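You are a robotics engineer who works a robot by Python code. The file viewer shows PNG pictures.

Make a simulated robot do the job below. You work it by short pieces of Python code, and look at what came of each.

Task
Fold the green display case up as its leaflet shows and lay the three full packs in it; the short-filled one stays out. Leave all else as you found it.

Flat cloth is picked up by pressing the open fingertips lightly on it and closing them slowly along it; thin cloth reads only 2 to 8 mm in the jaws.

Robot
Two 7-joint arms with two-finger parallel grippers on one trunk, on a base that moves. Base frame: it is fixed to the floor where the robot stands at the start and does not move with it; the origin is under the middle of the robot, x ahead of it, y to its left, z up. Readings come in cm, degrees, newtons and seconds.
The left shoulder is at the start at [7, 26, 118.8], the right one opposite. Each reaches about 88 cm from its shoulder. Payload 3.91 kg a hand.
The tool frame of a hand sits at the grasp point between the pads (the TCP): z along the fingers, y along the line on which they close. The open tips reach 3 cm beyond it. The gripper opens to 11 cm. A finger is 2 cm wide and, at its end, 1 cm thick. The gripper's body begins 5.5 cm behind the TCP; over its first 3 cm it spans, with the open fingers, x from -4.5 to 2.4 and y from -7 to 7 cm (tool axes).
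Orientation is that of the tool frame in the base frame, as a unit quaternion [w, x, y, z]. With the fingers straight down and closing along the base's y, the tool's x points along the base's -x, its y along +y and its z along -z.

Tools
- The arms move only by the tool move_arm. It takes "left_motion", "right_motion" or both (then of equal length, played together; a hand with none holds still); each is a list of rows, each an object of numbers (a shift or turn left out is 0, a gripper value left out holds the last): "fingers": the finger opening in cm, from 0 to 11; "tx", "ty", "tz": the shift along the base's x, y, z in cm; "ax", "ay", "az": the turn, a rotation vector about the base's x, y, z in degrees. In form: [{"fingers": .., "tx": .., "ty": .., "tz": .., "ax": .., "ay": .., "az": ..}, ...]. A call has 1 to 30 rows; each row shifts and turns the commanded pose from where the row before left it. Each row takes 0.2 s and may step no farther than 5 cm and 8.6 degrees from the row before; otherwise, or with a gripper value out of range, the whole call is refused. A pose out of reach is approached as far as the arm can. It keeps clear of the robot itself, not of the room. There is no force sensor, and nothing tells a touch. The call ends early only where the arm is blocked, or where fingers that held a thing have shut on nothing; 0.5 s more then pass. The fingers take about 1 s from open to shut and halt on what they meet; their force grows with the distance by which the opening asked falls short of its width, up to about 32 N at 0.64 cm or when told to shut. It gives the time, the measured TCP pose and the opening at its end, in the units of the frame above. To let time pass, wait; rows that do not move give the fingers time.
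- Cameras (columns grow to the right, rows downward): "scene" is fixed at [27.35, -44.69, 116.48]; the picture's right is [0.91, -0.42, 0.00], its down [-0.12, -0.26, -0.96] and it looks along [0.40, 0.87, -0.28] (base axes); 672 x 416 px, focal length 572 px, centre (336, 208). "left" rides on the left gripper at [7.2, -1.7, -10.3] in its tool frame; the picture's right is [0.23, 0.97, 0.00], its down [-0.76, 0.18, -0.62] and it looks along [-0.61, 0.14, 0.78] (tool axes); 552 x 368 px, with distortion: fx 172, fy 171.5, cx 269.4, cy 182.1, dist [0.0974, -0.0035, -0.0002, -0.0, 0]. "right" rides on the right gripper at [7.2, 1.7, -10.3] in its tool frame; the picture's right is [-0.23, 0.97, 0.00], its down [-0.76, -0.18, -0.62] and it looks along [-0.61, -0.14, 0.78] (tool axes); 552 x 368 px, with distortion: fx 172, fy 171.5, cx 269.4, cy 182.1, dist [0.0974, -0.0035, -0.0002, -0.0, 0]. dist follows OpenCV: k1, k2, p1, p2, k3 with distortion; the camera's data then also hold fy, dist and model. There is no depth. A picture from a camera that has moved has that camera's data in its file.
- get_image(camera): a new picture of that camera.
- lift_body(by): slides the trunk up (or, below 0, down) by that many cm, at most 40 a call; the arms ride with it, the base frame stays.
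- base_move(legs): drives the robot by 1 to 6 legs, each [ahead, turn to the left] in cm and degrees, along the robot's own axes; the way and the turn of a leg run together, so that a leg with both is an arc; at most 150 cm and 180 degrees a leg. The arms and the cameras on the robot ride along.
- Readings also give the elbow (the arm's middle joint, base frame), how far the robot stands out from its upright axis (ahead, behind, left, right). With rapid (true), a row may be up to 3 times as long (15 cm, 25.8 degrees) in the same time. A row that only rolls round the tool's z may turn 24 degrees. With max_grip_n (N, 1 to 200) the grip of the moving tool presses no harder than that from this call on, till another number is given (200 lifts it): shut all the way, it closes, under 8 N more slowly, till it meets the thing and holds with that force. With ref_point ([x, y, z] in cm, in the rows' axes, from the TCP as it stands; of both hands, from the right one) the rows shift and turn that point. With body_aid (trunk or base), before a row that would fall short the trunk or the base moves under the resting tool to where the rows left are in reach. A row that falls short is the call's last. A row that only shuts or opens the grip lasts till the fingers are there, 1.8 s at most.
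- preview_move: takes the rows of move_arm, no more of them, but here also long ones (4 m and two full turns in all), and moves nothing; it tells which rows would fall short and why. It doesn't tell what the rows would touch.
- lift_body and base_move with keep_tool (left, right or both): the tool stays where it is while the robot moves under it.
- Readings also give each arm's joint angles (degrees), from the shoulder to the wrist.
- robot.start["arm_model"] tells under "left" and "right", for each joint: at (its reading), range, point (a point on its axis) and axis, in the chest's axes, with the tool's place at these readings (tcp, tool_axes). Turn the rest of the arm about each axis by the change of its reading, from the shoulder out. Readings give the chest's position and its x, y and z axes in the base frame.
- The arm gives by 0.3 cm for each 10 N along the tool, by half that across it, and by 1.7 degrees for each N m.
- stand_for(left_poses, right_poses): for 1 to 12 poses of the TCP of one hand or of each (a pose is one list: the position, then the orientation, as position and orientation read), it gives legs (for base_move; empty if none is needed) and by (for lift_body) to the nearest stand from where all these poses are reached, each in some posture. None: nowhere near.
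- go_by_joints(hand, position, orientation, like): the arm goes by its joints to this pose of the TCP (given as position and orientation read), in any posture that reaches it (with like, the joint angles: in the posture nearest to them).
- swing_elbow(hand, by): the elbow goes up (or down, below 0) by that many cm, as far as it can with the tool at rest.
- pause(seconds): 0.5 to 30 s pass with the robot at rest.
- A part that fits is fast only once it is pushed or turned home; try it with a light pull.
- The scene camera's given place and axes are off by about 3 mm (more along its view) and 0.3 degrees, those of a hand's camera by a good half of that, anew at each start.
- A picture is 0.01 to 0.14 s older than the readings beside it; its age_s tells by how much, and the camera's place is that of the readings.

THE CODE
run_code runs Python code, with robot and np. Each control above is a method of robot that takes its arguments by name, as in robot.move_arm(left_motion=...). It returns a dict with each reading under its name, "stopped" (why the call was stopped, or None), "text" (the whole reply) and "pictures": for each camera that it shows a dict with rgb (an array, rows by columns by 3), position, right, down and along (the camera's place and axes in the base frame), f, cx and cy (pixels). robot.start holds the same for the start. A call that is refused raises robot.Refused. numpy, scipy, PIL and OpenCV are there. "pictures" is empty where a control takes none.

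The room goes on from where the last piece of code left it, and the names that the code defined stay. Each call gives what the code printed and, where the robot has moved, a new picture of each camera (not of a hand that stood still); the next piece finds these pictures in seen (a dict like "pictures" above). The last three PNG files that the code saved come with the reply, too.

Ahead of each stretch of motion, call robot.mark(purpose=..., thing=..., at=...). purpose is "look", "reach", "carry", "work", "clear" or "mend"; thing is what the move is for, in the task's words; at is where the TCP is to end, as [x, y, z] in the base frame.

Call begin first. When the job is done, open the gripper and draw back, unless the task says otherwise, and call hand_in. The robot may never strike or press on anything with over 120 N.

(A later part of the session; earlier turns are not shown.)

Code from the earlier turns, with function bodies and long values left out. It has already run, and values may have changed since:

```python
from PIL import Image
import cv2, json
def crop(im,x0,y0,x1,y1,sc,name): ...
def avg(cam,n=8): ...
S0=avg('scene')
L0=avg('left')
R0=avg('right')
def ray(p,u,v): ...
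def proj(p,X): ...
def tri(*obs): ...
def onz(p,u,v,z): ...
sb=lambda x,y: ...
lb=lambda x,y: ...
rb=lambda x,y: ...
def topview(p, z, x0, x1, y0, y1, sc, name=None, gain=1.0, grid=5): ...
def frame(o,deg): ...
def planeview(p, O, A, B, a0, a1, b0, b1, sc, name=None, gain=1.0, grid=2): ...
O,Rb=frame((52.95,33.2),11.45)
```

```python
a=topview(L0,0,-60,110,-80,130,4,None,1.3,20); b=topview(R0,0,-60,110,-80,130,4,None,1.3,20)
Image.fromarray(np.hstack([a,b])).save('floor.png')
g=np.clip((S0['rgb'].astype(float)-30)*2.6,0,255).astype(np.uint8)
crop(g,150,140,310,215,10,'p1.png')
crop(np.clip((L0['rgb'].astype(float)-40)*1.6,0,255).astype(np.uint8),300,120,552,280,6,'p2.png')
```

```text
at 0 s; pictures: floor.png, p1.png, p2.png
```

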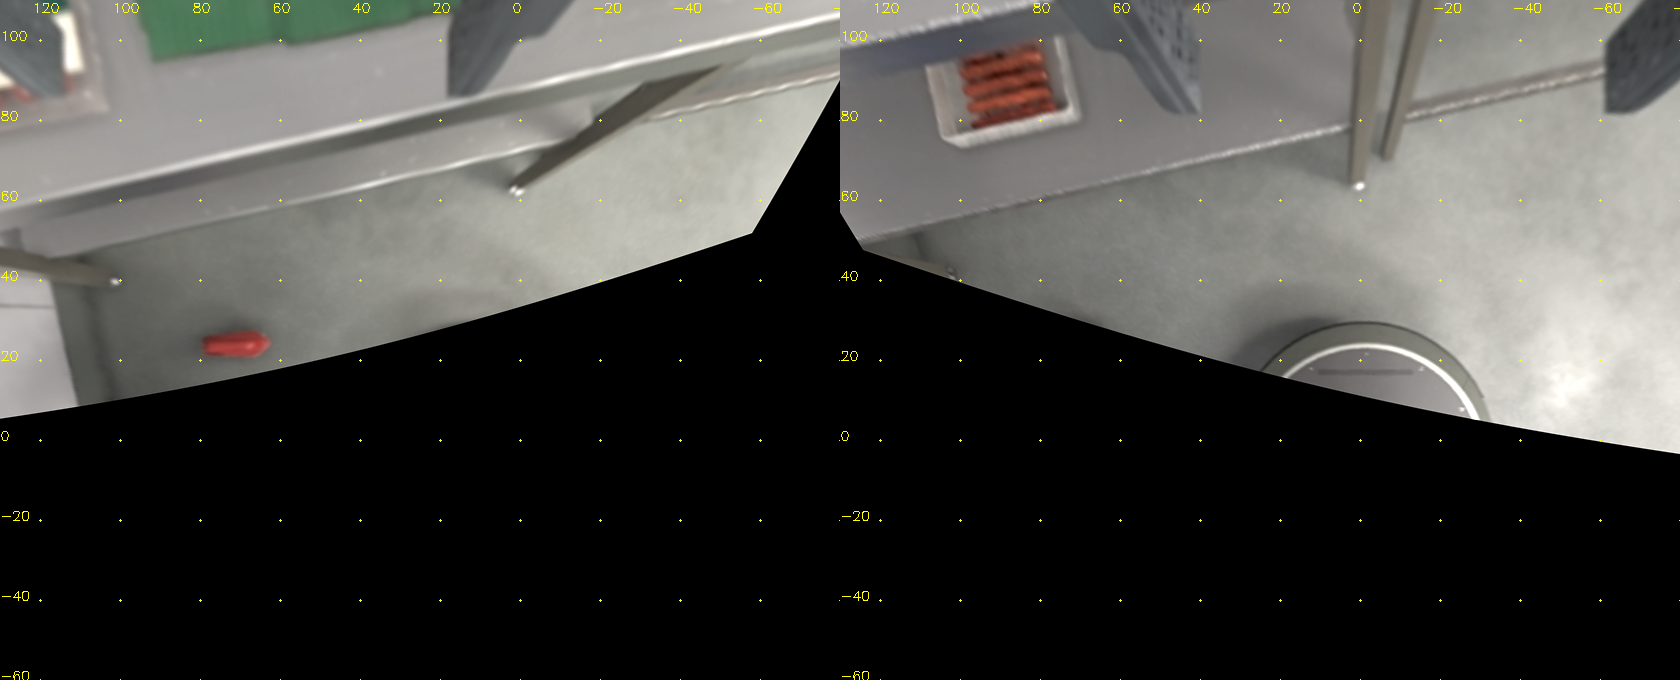

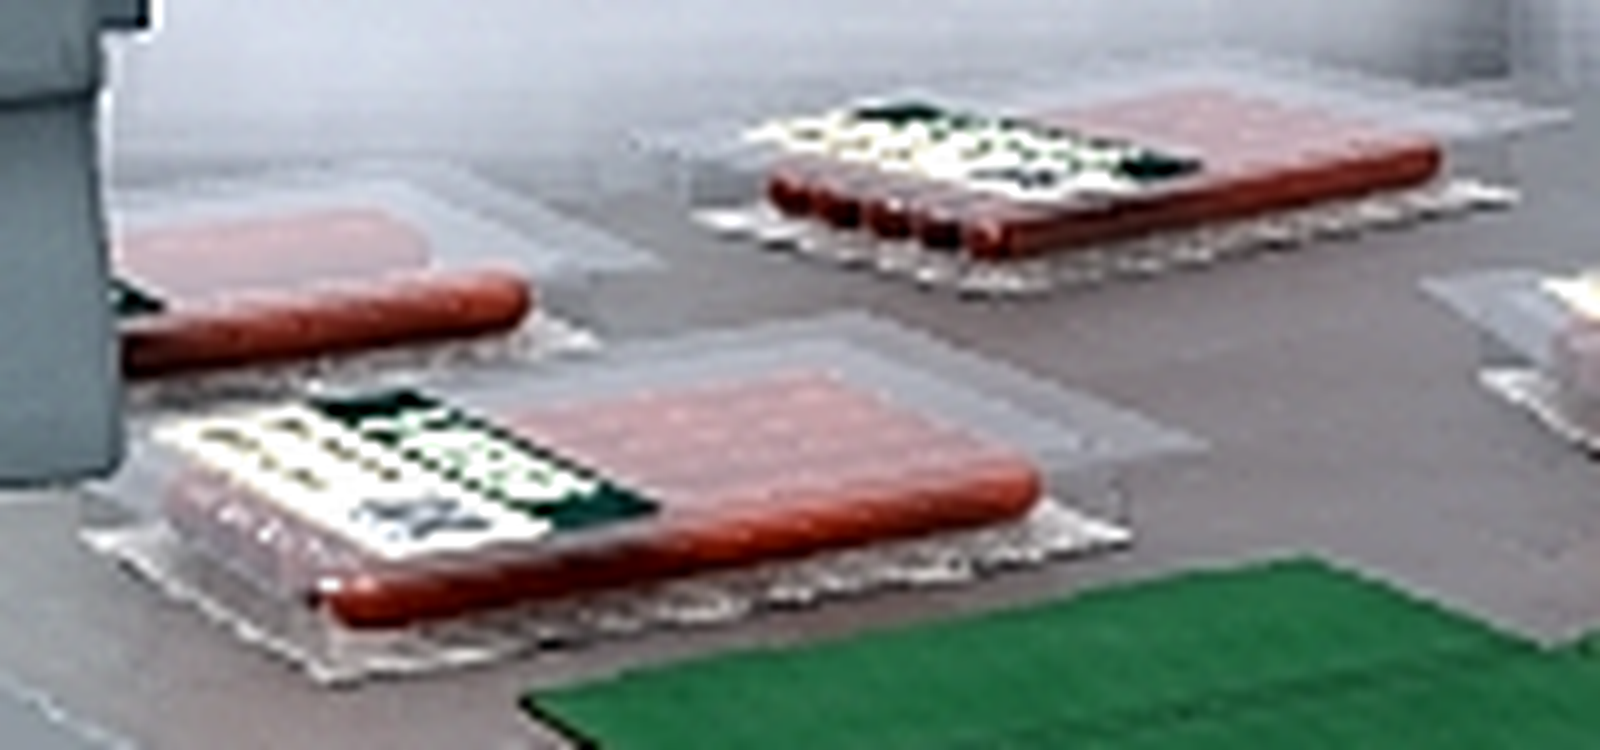

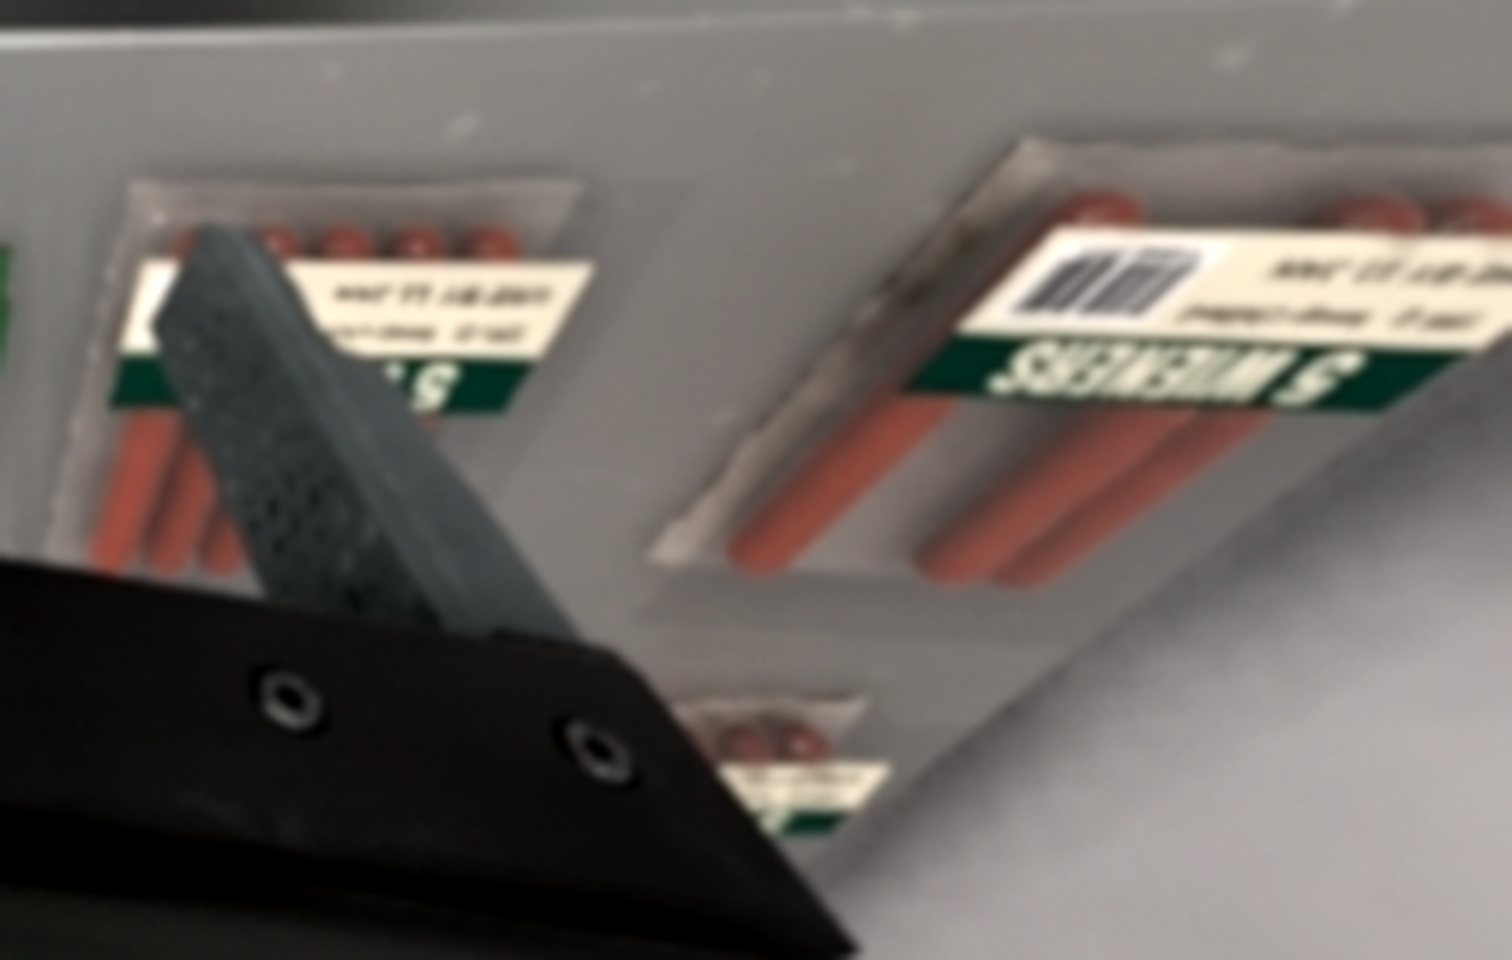

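```python
sp=lambda x,y:(S0,150+x/10,140+y/10)
lp=lambda x,y:(L0,300+x/6,120+y/6)
def B(X,O_=None,R_=None):
    return ((np.asarray(X,float)-(O if O_ is None else O_))@(Rb if R_ is None else R_)).round(2)
print('label fr',tri(sp(395,558),lp(143,262)))
print('label fl',tri(sp(148,430),lp(596,262)))
print('label br',tri(sp(665,512),lp(110,408)))
print('label bl',tri(sp(405,390),lp(505,413)))
print('bottom fr',tri(sp(330,682),lp(131,181)))
print('bottom fl',tri(sp(80,538),lp(586,184)))
print('flange fl',tri(sp(15,430),lp(700,180)))
for n,q in dict(bfr=(330,682),bfl=(80,538),bbr=(1135,538)).items(): print(n,onz(*sp(*q),85.1))
for z in (88,88.5):
  for n,q in dict(fbr=(1215,445),fbl=(850,312),ffr=(322,605),P3fl=(620,140),P3br=(1580,115),P3bl=(1230,48),P3fr=(960,210)).items(): print(z,n,onz(*sp(*q),z))
for n,q in dict(P3bfl=(692,216),P3bfr=(975,292),P3bbr=(1522,196),P2bfl=(1480,378)).items(): print(n,onz(*sp(*q),85.1),B(onz(*sp(*q),85.1)))
print('wall',onz(L0,414,0,0),onz(L0,380,85,0), B(onz(L0,414,0,0)),B(onz(L0,380,85,0)))
print('leaflet',onz(S0,537,261,85),onz(S0,375.5,197.5,85),onz(S0,615,239,85))
```

```text
label fr (array([46.31, 65.11, 87.26]), [0.17, 0.17])
label fl (array([43.54, 77.88, 87.26]), [0.2, 0.2])
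label br (array([52.01, 66.5 , 87.25]), [0.12, 0.12])
label bl (array([49.25, 79.07, 87.3 ]), [0.15, 0.15])
bottom fr (array([44.79, 64.57, 85.08]), [0.17, 0.17])
bottom fl (array([42.01, 77.76, 85.12]), [0.13, 0.13])
flange fl (array([40.76, 78.57, 87.35]), [0.35, 0.35])
bfr [44.98 64.72 85.1 ]
bfl [42.16 77.99 85.1 ]
bbr [62.56 68.59 85.1 ]
88 fbr [63.08 64.55 88.  ]
88 fbl [59.56 79.87 88.  ]
88 ffr [44.15 59.81 88.  ]
88 P3fl [ 59.5  102.36  88.  ]
88 P3br [83.56 95.12 88.  ]
88 P3bl [ 78.36 108.72  88.  ]
88 P3fr [65.03 89.9  88.  ]
88.5 fbr [62.46 62.63 88.5 ]
88.5 fbl [58.99 77.68 88.5 ]
88.5 ffr [43.85 57.97 88.5 ]
88.5 P3fl [58.94 99.78 88.5 ]
88.5 P3br [82.57 92.66 88.5 ]
88.5 P3bl [ 77.47 106.02  88.5 ]
88.5 P3fr [64.36 87.54 88.5 ]
P3bfl [ 62.08 105.85  85.1 ] [23.37 69.39 85.1 ]
P3bfr [66.32 93.49 85.1 ] [25.07 56.44 85.1 ]
P3bbr [83.38 99.   85.1 ] [42.89 58.45 85.1 ]
P2bfl [74.55 79.3  85.1 ] [30.32 40.89 85.1 ]
wall [  8.45 109.84   0.  ] [ 38.04 116.72   0.  ] [-28.4   83.95   0.  ] [ 1.97 84.82  0.  ]
leaflet [87.65 14.8  85.  ] [82.97 56.3  85.  ] [106.45  16.92  85.  ]
at 0 s; pictures: none, as the robot has not moved
```

```python
from scipy.spatial.transform import Rotation as Ro, Slerp
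from scipy.optimize import least_squares
AM=robot.start['arm_model']
def rot(a,th):
    K=np.array([[0,-a[2],a[1]],[a[2],0,-a[0]],[-a[1],a[0],0]]);return np.eye(3)+np.sin(th)*K+(1-np.cos(th))*K@K
AMn={h:dict(at=np.array(m['at']),rng=np.array(m['range']),pt=np.array(m['point']),ax=np.array([np.array(a)/np.linalg.norm(a) for a in m['axis']]),tcp=np.array(m['tcp']),T=np.array(m['tool_axes']).T) for h,m in AM.items()}
def fk(h,q,full=False):
    m=AMn[h];R=np.eye(3);t=np.zeros(3);pts=[];axs=[]
    for i in range(7):
        pts.append(R@m['pt'][i]+t);axs.append(R@m['ax'][i])
        Ri=rot(m['ax'][i],np.radians(q[i]-m['at'][i])); ti=m['pt'][i]-Ri@m['pt'][i]
        t=R@ti+t;R=R@Ri
    if full: return R@m['tcp']+t,R@m['T'],np.array(pts),np.array(axs)
    return R@m['tcp']+t,R@m['T']
def ik(h,p,R,q0,it=60):
    m=AMn[h];q=np.array(q0,float);lo,hi=m['rng'].T
    for k in range(it):
        P_,R_,pts,axs=fk(h,q,True)
        e=np.r_[(p-P_)/30,Ro.from_matrix(R@R_.T).as_rotvec()]
        J=np.vstack([np.cross(axs,P_-pts).T/30,axs.T])
        mar=np.minimum(q-lo,hi-q); w=np.clip(mar/20,0.05,1); W=np.diag(w)
        Ji=W@J.T@np.linalg.inv(J@W@J.T+1e-3*np.eye(6))
        g=(np.exp(-(q-lo)/15)-np.exp(-(hi-q)/15))*(0.3 if k<it-8 else 0)
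        dq=Ji@e+(np.eye(7)-np.linalg.pinv(J)@J)@g
        dq*=min(1,0.3/(np.abs(dq).max()+1e-9)); q=np.clip(q+np.degrees(dq),lo,hi)
    P_,R_,pts,_=fk(h,q,True)
    err=np.linalg.norm(p-P_)+np.degrees(Ro.from_matrix(R@R_.T).magnitude())
    return q,err,np.minimum(q-lo,hi-q).min(),pts[3]
def Rt(z,y):
    z=np.array(z,float);z/=np.linalg.norm(z);y=np.array(y,float);y-=z*(y@z);y/=np.linalg.norm(y);return np.stack([np.cross(y,z),y,z],1)
Rx=lambda d:rot([1,0,0],np.radians(d));Ry=lambda d:rot([0,1,0],np.radians(d));Rz=lambda d:rot([0,0,1],np.radians(d))
DOWN=Rt([0,0,-1],[0,1,0])
rng=np.random.default_rng(0)
def best(h,p,R,stand,n=6):
    u,v,hd,zc=stand; Rc=Rz(hd); pc=Rc.T@(np.array(p)+[0,0,85]-[u,v,zc]); out=[]
    for k in range(n):
        q0=AMn[h]['at'] if k==0 else rng.uniform(*AMn[h]['rng'].T*0.8)
        q,e,mg,el=ik(h,pc,Rc.T@R,q0,45)
        if e<0.3: out.append((round(mg),q.round().tolist(),el.round().tolist(),k))
    return max(out) if out else None
tests=[('pin L','left',(8,0,3),Ry(-30)@DOWN),
('backedge R camright','right',(21.5,0,3),Rz(90)@DOWN),('backedge L camleft','left',(21.5,0,3),Rz(-90)@DOWN),
('backedge R def','right',(28,0,3),DOWN),
('flapedge R','right',(9,-24,3),DOWN),('flapedge L','left',(9,24,3),DOWN),
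('ear R end','right',(13,-11,7),DOWN),('ear L end','left',(13,11,7),DOWN),
('ear R start','right',(19,-17,7),Rz(90)@DOWN),('ear L start','left',(19,17,7),Rz(-90)@DOWN),
('hor R wall camout','right',(-9,-17,0),Rt([1,0,0],[0,0,-1])),('hor R wall camin','right',(-9,-17,0),Rt([1,0,0],[0,0,1])),
('hor R pack camright','right',(-9,28,1),Rz(30)@Rt([1,0,0],[0,0,-1])),('hor R pack camleft','right',(-9,28,1),Rz(30)@Rt([1,0,0],[0,0,1])),
('hor R case','right',(-1,0,3),Rt([1,0,0],[0,0,1])),
('hor L pack','left',(-9,35,1),Rt([1,0,0],[0,0,1])),('hor L case','left',(-1,0,3),Rt([1,0,0],[0,0,1])),
('P2','left',(35,33,5),Ry(-35)@DOWN),('P3','left',(31,63,5),Rz(15)@Ry(-35)@DOWN)]
for stand in [(-42,8,0,116)]:
    print(stand)
    for n,h,p,R in tests: print(n,best(h,p,R,stand))
```

```text
(-42, 8, 0, 116)
pin L None
backedge R camright (20, [101.0, -3.0, -125.0, 58.0, -64.0, 28.0, 64.0], [44.0, -22.0, 5.0], 3)
backedge L camleft None
backedge R def (9, [62.0, -14.0, -13.0, 42.0, 18.0, -106.0, 1.0], [41.0, -16.0, -14.0], 3)
flapedge R (17, [107.0, 41.0, -121.0, 105.0, -67.0, 7.0, 153.0], [37.0, -49.0, 7.0], 5)
flapedge L (1, [102.0, 21.0, -113.0, 103.0, -70.0, 7.0, 171.0], [43.0, 37.0, 6.0], 5)
ear R end (9, [108.0, 22.0, -117.0, 96.0, -68.0, 15.0, 163.0], [42.0, -37.0, 10.0], 1)
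ear L end (2, [104.0, 1.0, -109.0, 80.0, -73.0, 17.0, 170.0], [44.0, 24.0, 8.0], 3)
ear R start (19, [109.0, 22.0, -125.0, 80.0, -65.0, 22.0, 58.0], [42.0, -38.0, 10.0], 5)
ear L start (21, [108.0, 2.0, -124.0, 71.0, -63.0, 27.0, 70.0], [44.0, 25.0, 10.0], 5)
hor R wall camout (7, [-21.0, 37.0, -61.0, 137.0, 67.0, -0.0, -96.0], [-3.0, -47.0, -30.0], 5)
hor R wall camin (7, [-32.0, 29.0, -41.0, 137.0, 49.0, -2.0, 85.0], [-9.0, -43.0, -30.0], 4)
hor R pack camright (10, [-8.0, -13.0, -75.0, 100.0, 44.0, -7.0, -112.0], [3.0, -15.0, -36.0], 5)
hor R pack camleft (10, [-10.0, -13.0, -73.0, 101.0, 42.0, -6.0, 67.0], [2.0, -15.0, -36.0], 5)
hor R case (17, [-14.0, -0.0, -52.0, 127.0, 51.0, -9.0, 61.0], [-1.0, -24.0, -37.0], 3)
hor L pack (5, [-31.0, 34.0, -43.0, 139.0, 53.0, -3.0, -93.0], [-8.0, 46.0, -29.0], 1)
hor L case (5, [-8.0, -18.0, -65.0, 103.0, 61.0, 2.0, -120.0], [3.0, 11.0, -35.0], 5)
P2 (27, [86.0, 24.0, -90.0, 61.0, -57.0, -22.0, 120.0], [43.0, 39.0, -2.0], 5)
P3 (39, [51.0, 24.0, 18.0, 58.0, -36.0, -76.0, 23.0], [36.0, 42.0, -19.0], 3)
at 0 s; pictures: none, as the robot has not moved
```

```python
import time
def fkN(h,Q):
    m=AMn[h];N=len(Q);R=np.tile(np.eye(3),(N,1,1));t=np.zeros((N,3));pts=[];axs=[]
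    for i in range(7):
        a=m['ax'][i];pts.append(R@m['pt'][i]+t);axs.append(R@a)
        K=np.array([[0,-a[2],a[1]],[a[2],0,-a[0]],[-a[1],a[0],0]]);th=np.radians(Q[:,i]-m['at'][i])[:,None,None]
        Ri=np.eye(3)+np.sin(th)*K+(1-np.cos(th))*(K@K);ti=m['pt'][i]-Ri@m['pt'][i]
        t=np.einsum('nij,nj->ni',R,ti)+t;R=R@Ri
    return R@m['tcp']+t,R@m['T'],np.stack(pts,1),np.stack(axs,1)
def ikN(h,p,R,N=150,it=50,Q=None):
    lo,hi=AMn[h]['rng'].T
    if Q is None: Q=rng.uniform(lo,hi,(N,7))
    for k in range(it):
        P_,R_,pts,axs=fkN(h,Q)
        e=np.hstack([(p-P_)/30,Ro.from_matrix(R@R_.transpose(0,2,1)).as_rotvec()])
        J=np.concatenate([np.cross(axs,P_[:,None]-pts)/30,axs],2).transpose(0,2,1)
        dq=np.einsum('nji,nj->ni',J,np.linalg.solve(J@J.transpose(0,2,1)+1e-3*np.eye(6),e[...,None])[...,0])
        dq*=np.minimum(1,0.4/(np.abs(dq).max(1,keepdims=True)+1e-9));Q=Q+np.degrees(dq);Q[:,6]=(Q[:,6]+180)%360-180
        Q[:,:6]=np.clip(Q[:,:6],lo[:6],hi[:6])
    ok=np.linalg.norm(e,axis=1)<0.005;mg=np.minimum(Q-lo,hi-Q).min(1)
    return Q[ok],mg[ok],pts[ok,3]
def best(h,p,R,stand):
    u,v,hd,zc=stand; Rc=Rz(hd); pc=Rc.T@(np.array(p)+[0,0,85]-[u,v,zc])
    Q,mg,el=ikN(h,pc,Rc.T@R)
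    if not len(Q): return None
    i=mg.argmax();return int(mg[i]),Q[i].round().astype(int).tolist(),el[i].round().astype(int).tolist()
HZ=Rt([1,0,0],[0,0,1])
tests=[('pin L','left',(6,0,3),Ry(-40)@DOWN),
('backedge R -90','right',(21.5,0,3),Rz(-90)@DOWN),('backedge R +90','right',(21.5,0,3),Rz(90)@DOWN),
('ear R start+90','right',(19,-17,7),Rz(90)@DOWN),('ear R end-25','right',(13,-9,7),Rz(-25)@DOWN),
('ear L start-90','left',(19,17,7),Rz(-90)@DOWN),('ear L end25','left',(13,9,7),Rz(25)@DOWN),
('wall R','right',(-10,-19,0),Rx(90)@Ry(-55)@DOWN),('wall L','left',(-10,19,0),Rx(-90)@Ry(-55)@DOWN),
('wall R up','right',(-10,-12,7),Ry(-55)@DOWN),('wall L up','left',(-10,12,7),Ry(-55)@DOWN),
('flap R','right',(0,-10,16),Ry(-55)@DOWN),('flap L','left',(0,10,16),Ry(-55)@DOWN),
('R pack','right',(-7,26,1),Rz(25)@HZ),('R case','right',(-3,0,3),HZ),
('P2','left',(35,33,5),Ry(-35)@DOWN),('P3','left',(29,63,5),Rz(7)@Ry(-40)@DOWN)]
for stand in [(-42,4,0,119),(-44,5,5,122)]:
    print(stand)
    for n,h,p,R in tests: print('  ',n,best(h,p,R,stand))
```

```text
(-42, 4, 0, 119)
   pin L (6, [40, 2, -70, 110, 2, -108, 68], [32, 24, -28])
   backedge R -90 (13, [97, -10, -129, 50, -62, 30, -115], [44, -17, 3])
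   backedge R +90 (13, [95, -9, -123, 46, -68, 26, 59], [44, -17, 1])
   ear R start+90 (21, [105, 17, -125, 79, -63, 20, 62], [43, -35, 8])
   ear R end-25 (8, [115, 6, -138, 95, -44, 21, -158], [42, -28, 14])
   ear L start-90 (20, [106, 7, -127, 75, -60, 24, 69], [44, 28, 8])
   ear L end25 (14, [110, -1, -128, 86, -53, 22, -157], [43, 23, 11])
   wall R (16, [-31, -2, 34, 128, -64, 9, 106], [-10, -26, -34])
   wall L (14, [18, 48, -110, 129, 68, 1, 101], [15, 52, -26])
   wall R up None
   wall L up None
   flap R None
   flap L None
   R pack (6, [8, -16, -92, 83, 68, -11, 84], [12, -13, -35])
   R case (23, [-12, 0, -63, 118, 61, -2, 65], [1, -23, -37])
   P2 (37, [91, 26, -110, 62, -45, -12, 126], [42, 40, -1])
   P3 (47, [84, 54, -99, 57, -37, -3, 101], [31, 55, -3])
(-44, 5, 5, 122)
   pin L (16, [40, -3, -72, 99, 0, -99, 68], [32, 21, -28])
   backedge R -90 (13, [96, -3, -133, 54, -56, 29, -112], [45, -22, 2])
   backedge R +90 (20, [93, -2, -126, 50, -62, 25, 62], [45, -22, 0])
   ear R start+90 (20, [102, 24, -124, 78, -63, 16, 59], [42, -39, 6])
   ear R end-25 (9, [109, 15, -135, 94, -49, 16, -163], [43, -34, 10])
   ear L start-90 (17, [98, -5, -125, 52, -65, 27, 56], [44, 20, 3])
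   ear L end25 (10, [106, -13, -135, 72, -46, 29, -161], [43, 16, 8])
   wall R (23, [-1, 61, -86, 121, 60, 13, 118], [7, -58, -21])
   wall L (23, [19, 43, -101, 120, 56, -1, 109], [16, 50, -28])
   wall R up None
   wall L up None
   flap R None
   flap L None
   R pack (10, [13, -13, -94, 80, 74, -13, 92], [15, -15, -35])
   R case (24, [-14, 2, -55, 115, 58, 0, 71], [0, -25, -37])
   P2 (33, [83, 11, -101, 36, -45, -7, 111], [44, 30, -5])
   P3 (40, [54, 17, 24, 43, -18, -61, -10], [37, 39, -19])
at 0 s; pictures: none, as the robot has not moved
```

```python
def q2R(q): return Ro.from_quat([q[1],q[2],q[3],q[0]]).as_matrix()
def R2q(R): q=Ro.from_matrix(R).as_quat(); return [q[3],q[0],q[1],q[2]]
def onplane(p,u,v,P0,n):
    o,d=ray(p,u,v);return o+d*((np.asarray(P0)-o)@n)/(d@n)
pl=np.array(robot.start['left_position']);Rl=q2R(robot.start['left_orientation'])
for n,(x,y),xx in [('hous corner1',(390,325),2.2),('hous corner2',(1205,445),2.2),('hous top1',(262,500),2.4),('hous top2',(1328,598),2.4),('tip in',(607,148),1),('tip out',(565,143),1),('step out',(497,186),1),('step in',(530,183),1),('tip2 in',(1000,236),1),('tip2 out',(1030,236),1)]:
    X=onplane(*lb(x,y),pl+Rl[:,0]*xx,Rl[:,0]);print(n,((X-pl)@Rl).round(2))
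for n,(u,v) in [('up1',(0,335)),('up2',(510,366))]:
    X=onplane(L0,u,v,pl+Rl[:,0]*2,Rl[:,0]);print(n,((X-pl)@Rl).round(2))
pr=np.array(robot.start['right_position']);Rr=q2R(robot.start['right_orientation'])
for n,(x,y),yy in [('tipL',(362,948),-6.5),('tipR',(512,940),-6.5),('step',(350,757),-6.9),('ftop',(318,434),-7),('carL',(288,352),-7),('carR',(482,350),-7),('bodyL',(200,340),-5.2),('bodyR',(540,335),-5.2),('upL',(160,5),-5.2),('upR',(525,5),-5.2),('box',(640,295),-2),('boxtop',(630,58),-2)]:
    X=onplane(S0,60+x/5,y/5,pr+Rr[:,1]*yy,Rr[:,1]);print(n,((X-pr)@Rr).round(2))
from scipy.spatial import cKDTree
def boxpts(x0,x1,y0,y1,z0,z1,d=0.7):
    g=[np.linspace(a,b,max(2,int(abs(b-a)/d)+1)) for a,b in((x0,x1),(y0,y1),(z0,z1))]
    G=np.stack(np.meshgrid(*g,indexing='ij'),-1);m=np.ones(G.shape[:3],bool);m[1:-1,1:-1,1:-1]=False;return G[m]
def hand(h,p,R,g):
    cy=-1.7 if h=='left' else 1.7
    Pn=[boxpts(-2.5,2.5,-5.6,5.6,-12,-5.5),boxpts(-4.5,-2.5,-3.5,3.5,-12,-5.5),boxpts(2.5,9.3,cy-2.5,cy+2.5,-14,-8.8),boxpts(-4.5,4.5,-4.5,4.5,-24,-12,1.2)]
    for s in(1,-1):
        Pn+=[boxpts(-1,1,s*g/2,s*(g/2+1),0.5,3,.4),boxpts(-1.1,1.1,s*g/2,s*(g/2+1.5),-3.9,.5,.5),boxpts(-1.4,1.4,s*g/2,s*(g/2+1.5),-6.7,-3.9)]
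    return np.vstack(Pn)@R.T+np.asarray(p)
def gap(A,Bp): return cKDTree(A).query(Bp)[0].min().round(1)
stand=(-42,4,0,119)
Rh=hand('right',(12.5,0,9),Rz(-90)@DOWN,3)
for yaw in(-30,-45,-60,-90):
  for lean in(25,40):
    R=Rz(yaw)@Ry(-lean)@DOWN;p=np.array([7,2,0.8])-3*R[:,2]
    print(yaw,lean,gap(hand('left',p,R,6),Rh),best('left',p,R,stand))
```

```text
hous corner1 [ 2.2  -5.54 -5.58]
hous corner2 [ 2.2   5.36 -5.34]
hous top1 [ 2.4  -5.07 -7.8 ]
hous top2 [ 2.4   5.13 -7.47]
tip in [ 1.   -5.62  2.74]
tip out [ 1.   -6.52  2.47]
step out [ 1.   -6.92 -0.16]
step in [ 1.   -6.46  0.23]
tip2 in [1.   5.27 2.6 ]
tip2 out [1.   6.31 2.99]
up1 [ 2.   -5.34 -9.19]
up2 [ 2.    5.63 -9.17]
tipL [ 0.86 -6.5   2.74]
tipR [-1.19 -6.5   2.84]
step [ 0.78 -6.9  -0.06]
ftop [ 0.77 -7.   -4.43]
carL [ 1.03 -7.   -5.5 ]
carR [-1.43 -7.   -5.47]
bodyL [ 2.  -5.2 -5.6]
bodyR [-2.49 -5.2  -5.57]
upL [ 2.02 -5.2  -9.87]
upR [-2.65 -5.2  -9.99]
box [-4.53 -2.   -6.  ]
boxtop [-4.64 -2.   -9.46]
-30 25 1.1 (9, [88, 5, -99, 110, -74, -29, 162], [45, 26, -2])
-30 40 4.1 (19, [16, -2, -41, 121, 6, -95, 8], [20, 23, -36])
-45 25 1.0 (28, [95, 8, -110, 111, -55, -23, 144], [45, 28, 2])
-45 40 4.0 (25, [76, 18, -93, 119, -58, -45, 129], [43, 35, -9])
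-60 25 0.9 (34, [95, 11, -112, 109, -48, -16, 124], [45, 31, 2])
-60 40 3.9 (28, [70, 24, -84, 115, -55, -34, 103], [41, 38, -12])
-90 25 0.2 (36, [92, 14, -108, 101, -48, 1, 86], [44, 32, 1])
-90 40 0.9 (40, [80, 25, -96, 103, -43, -1, 74], [42, 39, -7])
at 0 s; pictures: none, as the robot has not moved
```

```python
ZT=85.0
last=robot.start
cmd={}
def meas(h,r=None):
    r=r or last; return np.array(r[h+'_position'],float),q2R(r[h+'_orientation']),r[h+'_finger_gap']
def sync(h,g=None):
    p,R,gg=meas(h); cmd[h]=(p,R,(cmd[h][2] if h in cmd else 11.) if g is None else g)
sync('left');sync('right')
def W(p,R,g): return (O+Rb@np.array(p,float)+[0,0,ZT],Rb@R,g)
def toB(P): return (Rb.T@(P[0]-O-[0,0,ZT]),Rb.T@P[1],P[2])
from scipy.interpolate import PchipInterpolator
def path(start,wps,n,ts=None,ease=True):
    Ps=[start]+list(wps)
    if ts is None:
        d=[max(np.linalg.norm(b[0]-a[0])/5,np.degrees(Ro.from_matrix(b[1]@a[1].T).magnitude())/10,0.3) for a,b in zip(Ps,Ps[1:])]
        ts=np.cumsum(d)
    t=np.r_[0,ts]/ts[-1]; s=np.arange(1,n+1)/n
    if ease: s=s-0.6*np.sin(2*np.pi*s)/(2*np.pi)
    s=np.clip(s,0,1)
    pp=PchipInterpolator(t,np.array([P[0] for P in Ps]))(s);RR=Slerp(t,Ro.from_matrix([P[1] for P in Ps]))(s).as_matrix();gg=np.interp(s,t,[P[2] for P in Ps])
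    return [(pp[i],RR[i],gg[i]) for i in range(n)]
def rows(start,poses):
    out=[];a=start
    for b in poses:
        d=b[0]-a[0];w=np.degrees(Ro.from_matrix(b[1]@a[1].T).as_rotvec())
        r=dict(tx=float(d[0]),ty=float(d[1]),tz=float(d[2]),ax=float(w[0]),ay=float(w[1]),az=float(w[2]))
        if abs(b[2]-a[2])>1e-6: r['fingers']=float(np.clip(b[2],0,11))
        out.append(r);a=b
    return out
def stat(rs): return len(rs),round(max(np.linalg.norm([r['tx'],r['ty'],r['tz']]) for r in rs),1),round(max(np.linalg.norm([r['ax'],r['ay'],r['az']]) for r in rs),1)
def report():
    print('t',last['t'],'stopped',last['stopped'],'chest z',last['chest position'][2] if 'chest position' in last else None)
    for h in('left','right'):
        m=toB(meas(h));c=toB(cmd[h])
        print(h,m[0].round(2),'g',m[2],'dev',(m[0]-c[0]).round(2),np.degrees(Ro.from_matrix(m[1]@c[1].T).as_rotvec()).round(1),last[h+'_joint angles'])
def go(left=None,right=None,pre=False,quiet=False,**kw):
    global last
    a={}
    if left: a['left_motion']=rows(cmd['left'],left)
    if right: a['right_motion']=rows(cmd['right'],right)
    if pre:
        print({k:stat(v) for k,v in a.items()}); r=robot.preview_move(**a); print(r['text']); return r
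    last=robot.move_arm(**a,**kw)
    if left: cmd['left']=left[-1]
    if right: cmd['right']=right[-1]
    if last['stopped']: print(last['text'])
    if not quiet: report()
    return last
def mark(purpose,thing,P): robot.mark(purpose=purpose,thing=thing,at=[round(float(x),1) for x in P[0]])
RPIN=Rz(-45)@Ry(-35)@DOWN
l=path(cmd['left'],[(np.array([44.,24,104]),Rz(-45)@Ry(-20)@DOWN,6)],14)
r=path(cmd['right'],[(np.array([46.,-10,106]),Rz(-70)@DOWN,11)],14)
pv=go(l,r,pre=True); print(pv.keys())
```

```text
{'left_motion': (14, np.float64(3.3), np.float64(5.5)), 'right_motion': (14, np.float64(2.3), np.float64(7.9))}
every row is in reach
dict_keys(['stopped', 'text', 'every row is in reach', 'pictures'])
at 0 s; pictures: scene
```

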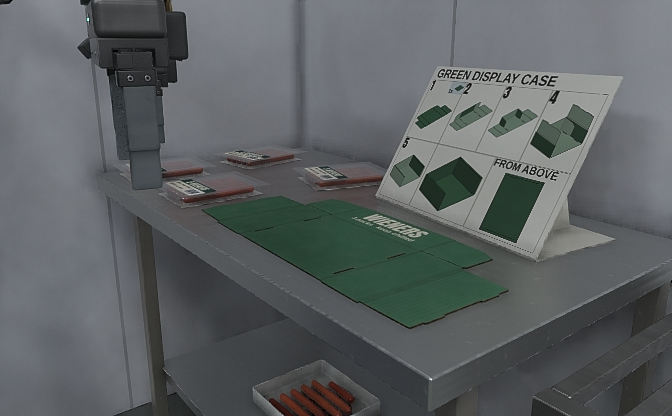

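```python
mark('reach','green display case',W((4,-6,21),DOWN,11))
go(l,r)
T=W((-42,4,0),DOWN,0)[0];x,y,hd=last['robot x, y, heading']
ang=np.degrees(np.arctan2(T[1]-y,T[0]-x));dist=np.hypot(T[0]-x,T[1]-y)
last=robot.base_move(legs=[[0,float(ang-hd)],[float(dist),0],[0,float(11.45-ang)]])
print(last['text']);sync('left');sync('right');report()
```

```text
t 3.5 stopped None chest z 118.85
left [-10.59  -7.29  18.96] g 6.02 dev [ 0.01 -0.05 -0.04] [0.1 0.1 0.2] [-40.6, 139.7, 41.6, 135.3, -41.4, 3.9, 132.4]
right [-15.28 -40.94  21.05] g 11.0 dev [0.11 0.02 0.05] [0.  0.3 0.1] [121.7, 14.8, -107.1, 111.6, -70.6, 25.6, -103.7]
t: 14.3
left_position: [29.29, 75.96, 104.04]
left_orientation: [0.174, 0.038, 0.984, -0.008]
left_finger_gap: 6.02
left_joint angles: [-40.5, 139.5, 41.4, 135.2, -41.3, 4.0, 132.2]
left_elbow: [0.88, 84.85, 140.27]
right_position: [52.62, 51.33, 106.06]
right_orientation: [-0.001, 0.259, 0.966, 0.001]
right_finger_gap: 11.0
right_joint angles: [121.7, 14.9, -106.8, 112.0, -70.7, 25.2, -102.8]
right_elbow: [62.53, 29.44, 137.66]
trunk travel left (down, up): [-69.9, 24.1]
robot x, y, heading: [11.38, 28.99, 40.2]
stands out: [52.9, 28.4, 57.1, 39.4]
chest position: [11.28, 29.16, 118.86]
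chest axes: [[0.763, 0.6464, -0.0002], [-0.6464, 0.763, -0.0001], [0.0001, 0.0002, 1.0]]
stopped in leg 3: the robot was blocked (the scanner: something stands in the base's way); the commanded pose is now the measured one
t 14.3 stopped stopped in leg 3: the robot was blocked (the scanner: something stands in the base's way); the commanded pose is now the measured one chest z 118.86
left [-14.7   46.61  19.04] g 6.02 dev [0. 0. 0.] [0. 0. 0.] [-40.5, 139.5, 41.4, 135.2, -41.3, 4.0, 132.2]
right [ 3.28 17.83 21.06] g 11.0 dev [0. 0. 0.] [0. 0. 0.] [121.7, 14.9, -106.8, 112.0, -70.7, 25.2, -102.8]
at 14 s; pictures: scene, right, left
```

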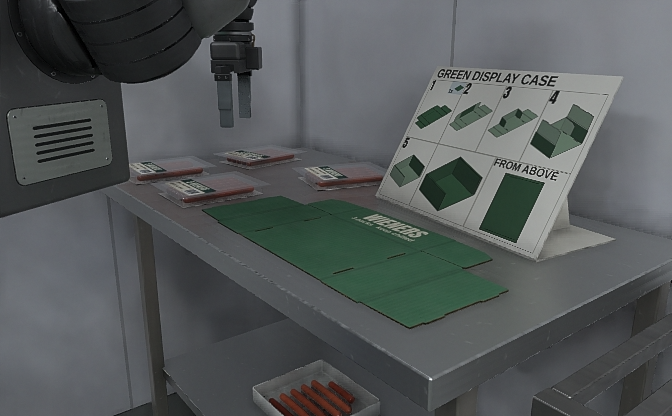

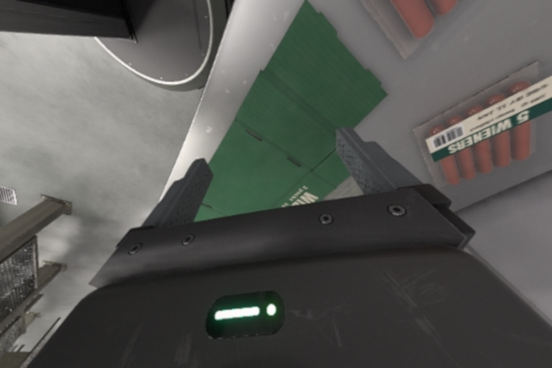

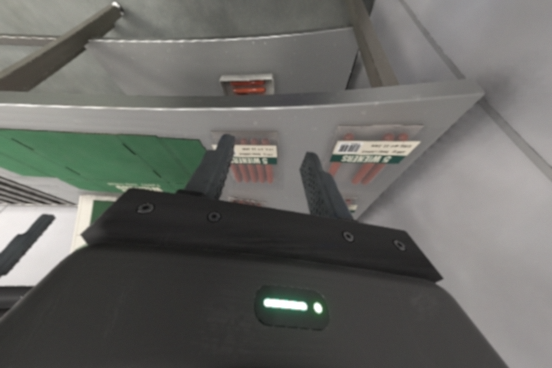

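```python
S1=avg('scene',4);L1=avg('left',4);R1=avg('right',4)
a=topview(L1,0,-60,110,-80,130,4,None,1.3,20); b=topview(R1,0,-60,110,-80,130,4,None,1.3,20)
for im in(a,b): cv2.circle(im,(int((130-29)*4),int((110-11.4)*4)),int(28.4*4),(255,0,0),1);cv2.circle(im,(int((130-70)*4),int((110-24)*4)),8,(255,0,0),1)
Image.fromarray(np.hstack([a,b])).save('floor.png')
crop(L0['rgb'],280,0,350,55,14,'red.png')
crop(R1['rgb'],0,0,552,260,3,'r.png')
for u,v in[(296,25),(331,31),(305,14),(303,38)]: print(onz(L0,u,v,0),onz(L0,u,v,3))
```

```text
[24.82 62.72  0.  ] [25.   62.42  3.  ]
[23.27 79.74  0.  ] [23.49 79.    3.  ]
[20.74 65.57  0.  ] [21.03 65.2   3.  ]
[28.21 67.55  0.  ] [28.3  67.13  3.  ]
at 14 s; pictures: floor.png, red.png, r.png
```

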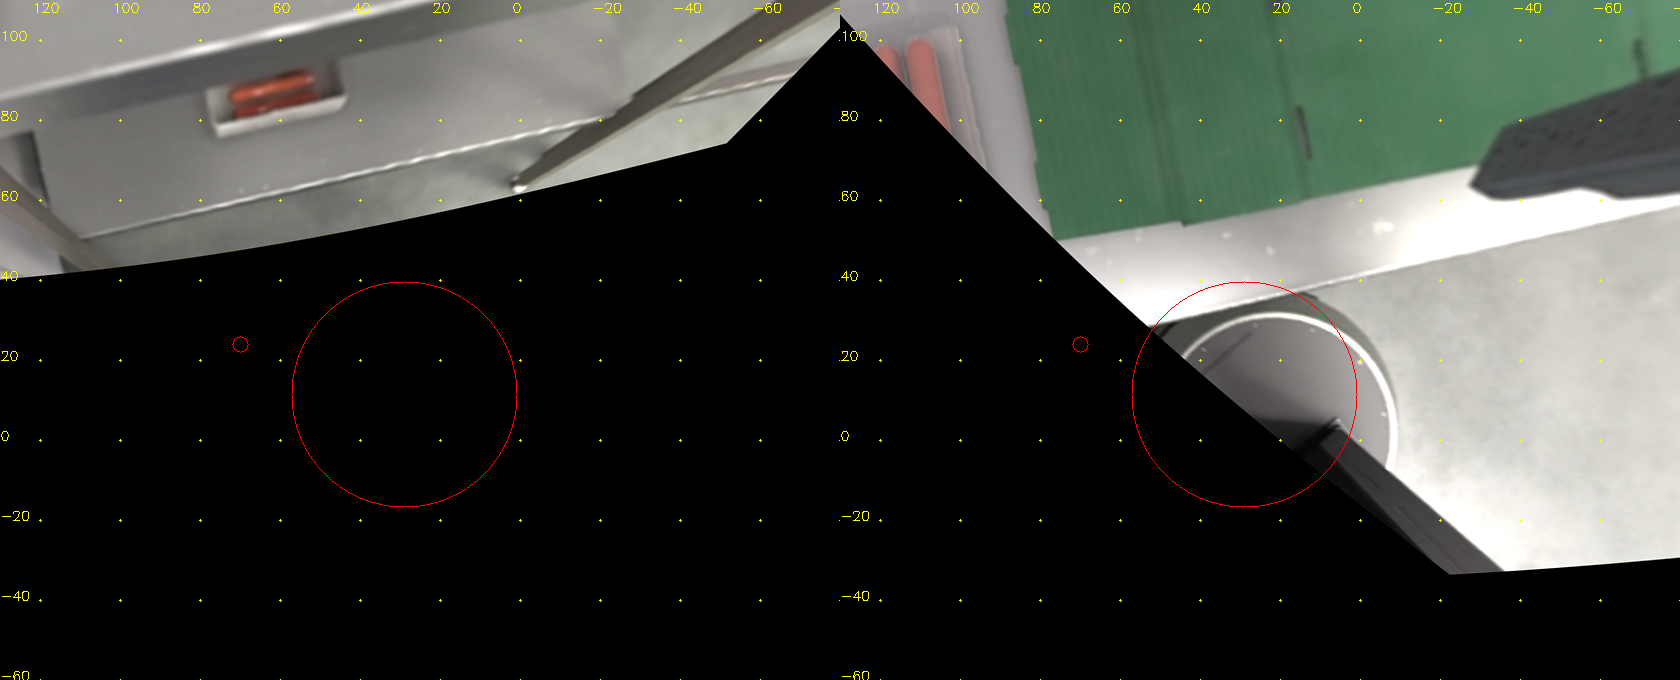

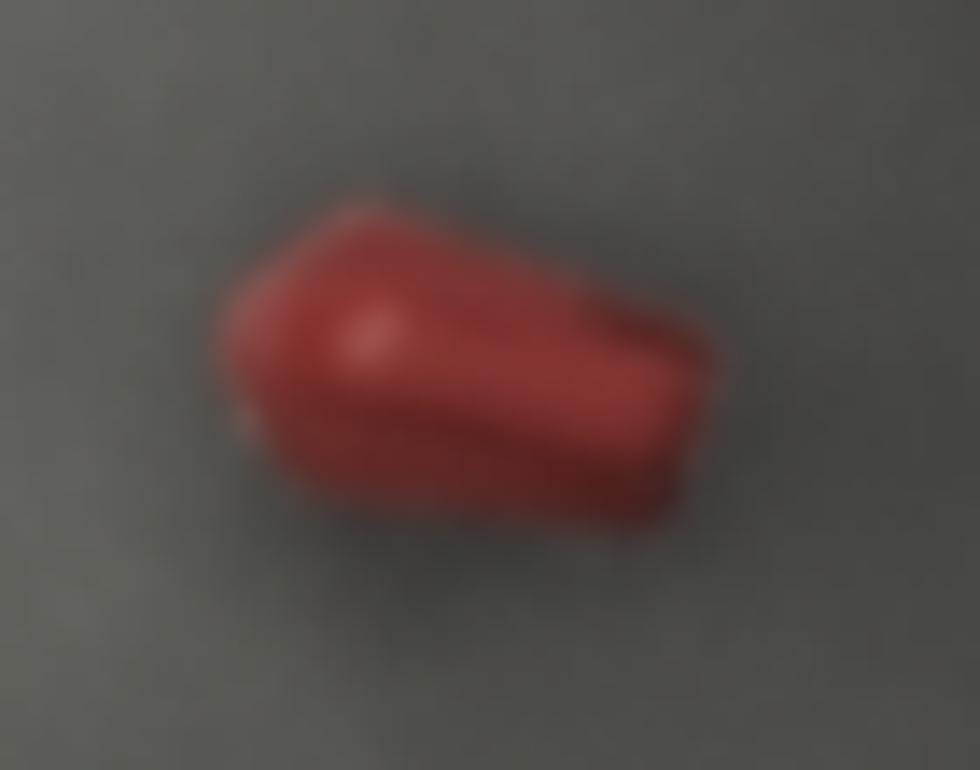

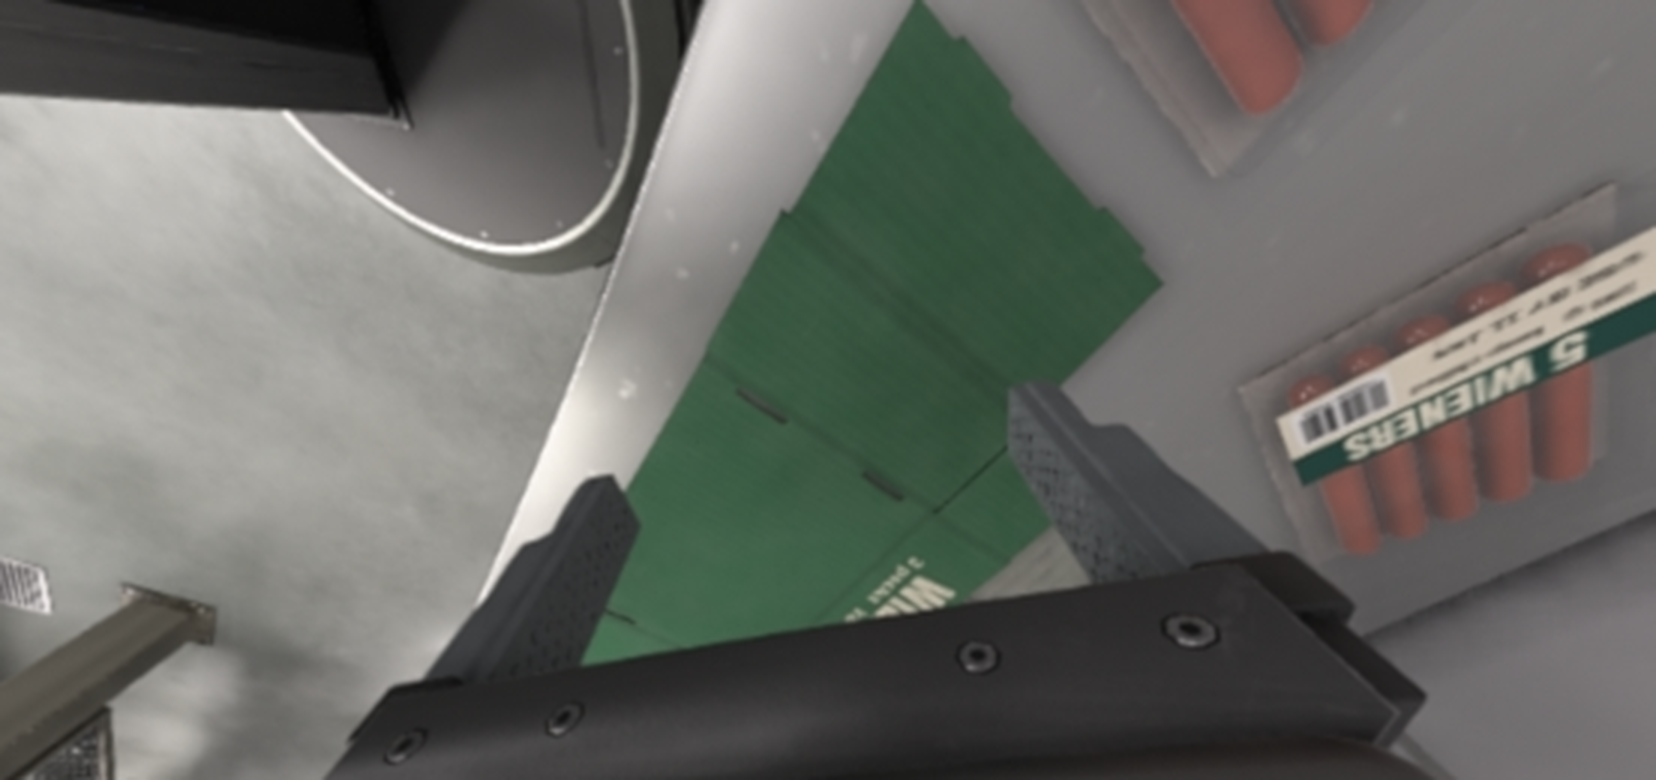

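```python
mark('reach','green display case',W((4,-10,21),DOWN,11))
last=robot.base_move(legs=[[-9,0],[0,-28.75],[8,0]])
print(last['text']);sync('left');sync('right');report();print(B(last['chest position']))
```

```text
t: 18.1
left_position: [50.64, 57.06, 104.06]
left_orientation: [0.167, 0.284, 0.943, -0.051]
left_finger_gap: 6.02
left_joint angles: [-40.5, 139.5, 41.4, 135.2, -41.2, 4.1, 132.1]
left_elbow: [30.42, 78.45, 140.33]
right_position: [59.07, 24.04, 106.21]
right_orientation: [0.001, 0.493, 0.87, 0.001]
right_finger_gap: 11.0
right_joint angles: [121.7, 14.9, -106.8, 112.0, -70.7, 25.3, -102.9]
right_elbow: [57.25, 0.28, 137.91]
trunk travel left (down, up): [-69.9, 24.1]
robot x, y, heading: [12.66, 24.81, 11.2]
stands out: [52.7, 28.4, 57.1, 39.4]
chest position: [12.11, 24.89, 118.91]
chest axes: [[0.981, 0.1939, 0.0021], [-0.1939, 0.981, -0.0002], [-0.0021, -0.0002, 1.0]]
t 18.1 stopped None chest z 118.91
left [ 2.47 23.84 19.06] g 6.02 dev [0. 0. 0.] [0. 0. 0.] [-40.5, 139.5, 41.4, 135.2, -41.2, 4.1, 132.1]
right [  4.18 -10.19  21.21] g 11.0 dev [0. 0. 0.] [0. 0. 0.] [121.7, 14.9, -106.8, 112.0, -70.7, 25.3, -102.9]
[-4.1680e+01 -4.0000e-02  1.1891e+02]
at 18 s; pictures: scene, right, left
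```

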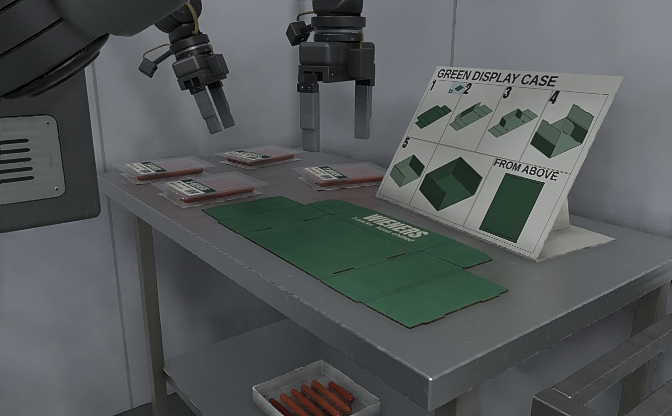

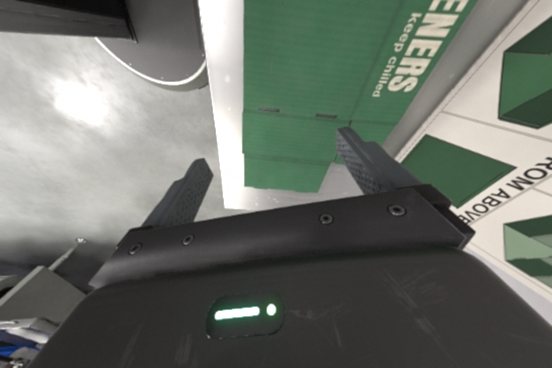

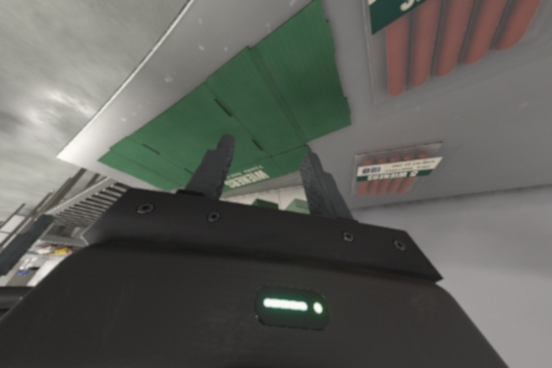

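```python
S2=avg('scene',4);L2=avg('left',6);R2=avg('right',6)
def pv_(p,name,z=0.3,a=(-8,36),b=(-32,32),sc=25,gain=1.4,grid=2): return planeview(p,O+[0,0,ZT+z],Rb[:,0],Rb[:,1],a[0],a[1],b[0],b[1],sc,name,gain,grid)
pv_(R2,'a.png');pv_(L2,'b.png',gain=1.8);pv_(R1,'c.png',gain=1.8)
print(robot.get_image(camera='left').keys(), R2['position'], seen['right']['position'])
tip=lambda p,R:np.array(p,float)-3*R[:,2]
l=path(cmd['left'],[W(tip((7,1,2.5),RPIN),RPIN,6)],14)
r=path(cmd['right'],[W((22.8,0,5),Rz(-90)@DOWN,11)],14)
pv=go(l,r,pre=True)
```

```text
dict_keys(['stopped', 'text', 'taken', 'pictures']) [ 56.7   31.2  116.54] [ 56.7   31.2  116.54]
{'left_motion': (14, np.float64(2.9), np.float64(1.7)), 'right_motion': (14, np.float64(3.0), np.float64(2.2))}
left hand would fall short: row 7, 8, 9, 10, 11, 12, 13, 14 (row 7: joint 1, 2 at its end (1 is at the shoulder); short by 1.5 cm and 1.0 degrees; another posture of the arm reaches the last pose; with body_aid the robot looks for a place from which the rows are in reach)
at 18 s; pictures: scene, a.png, b.png, c.png
```

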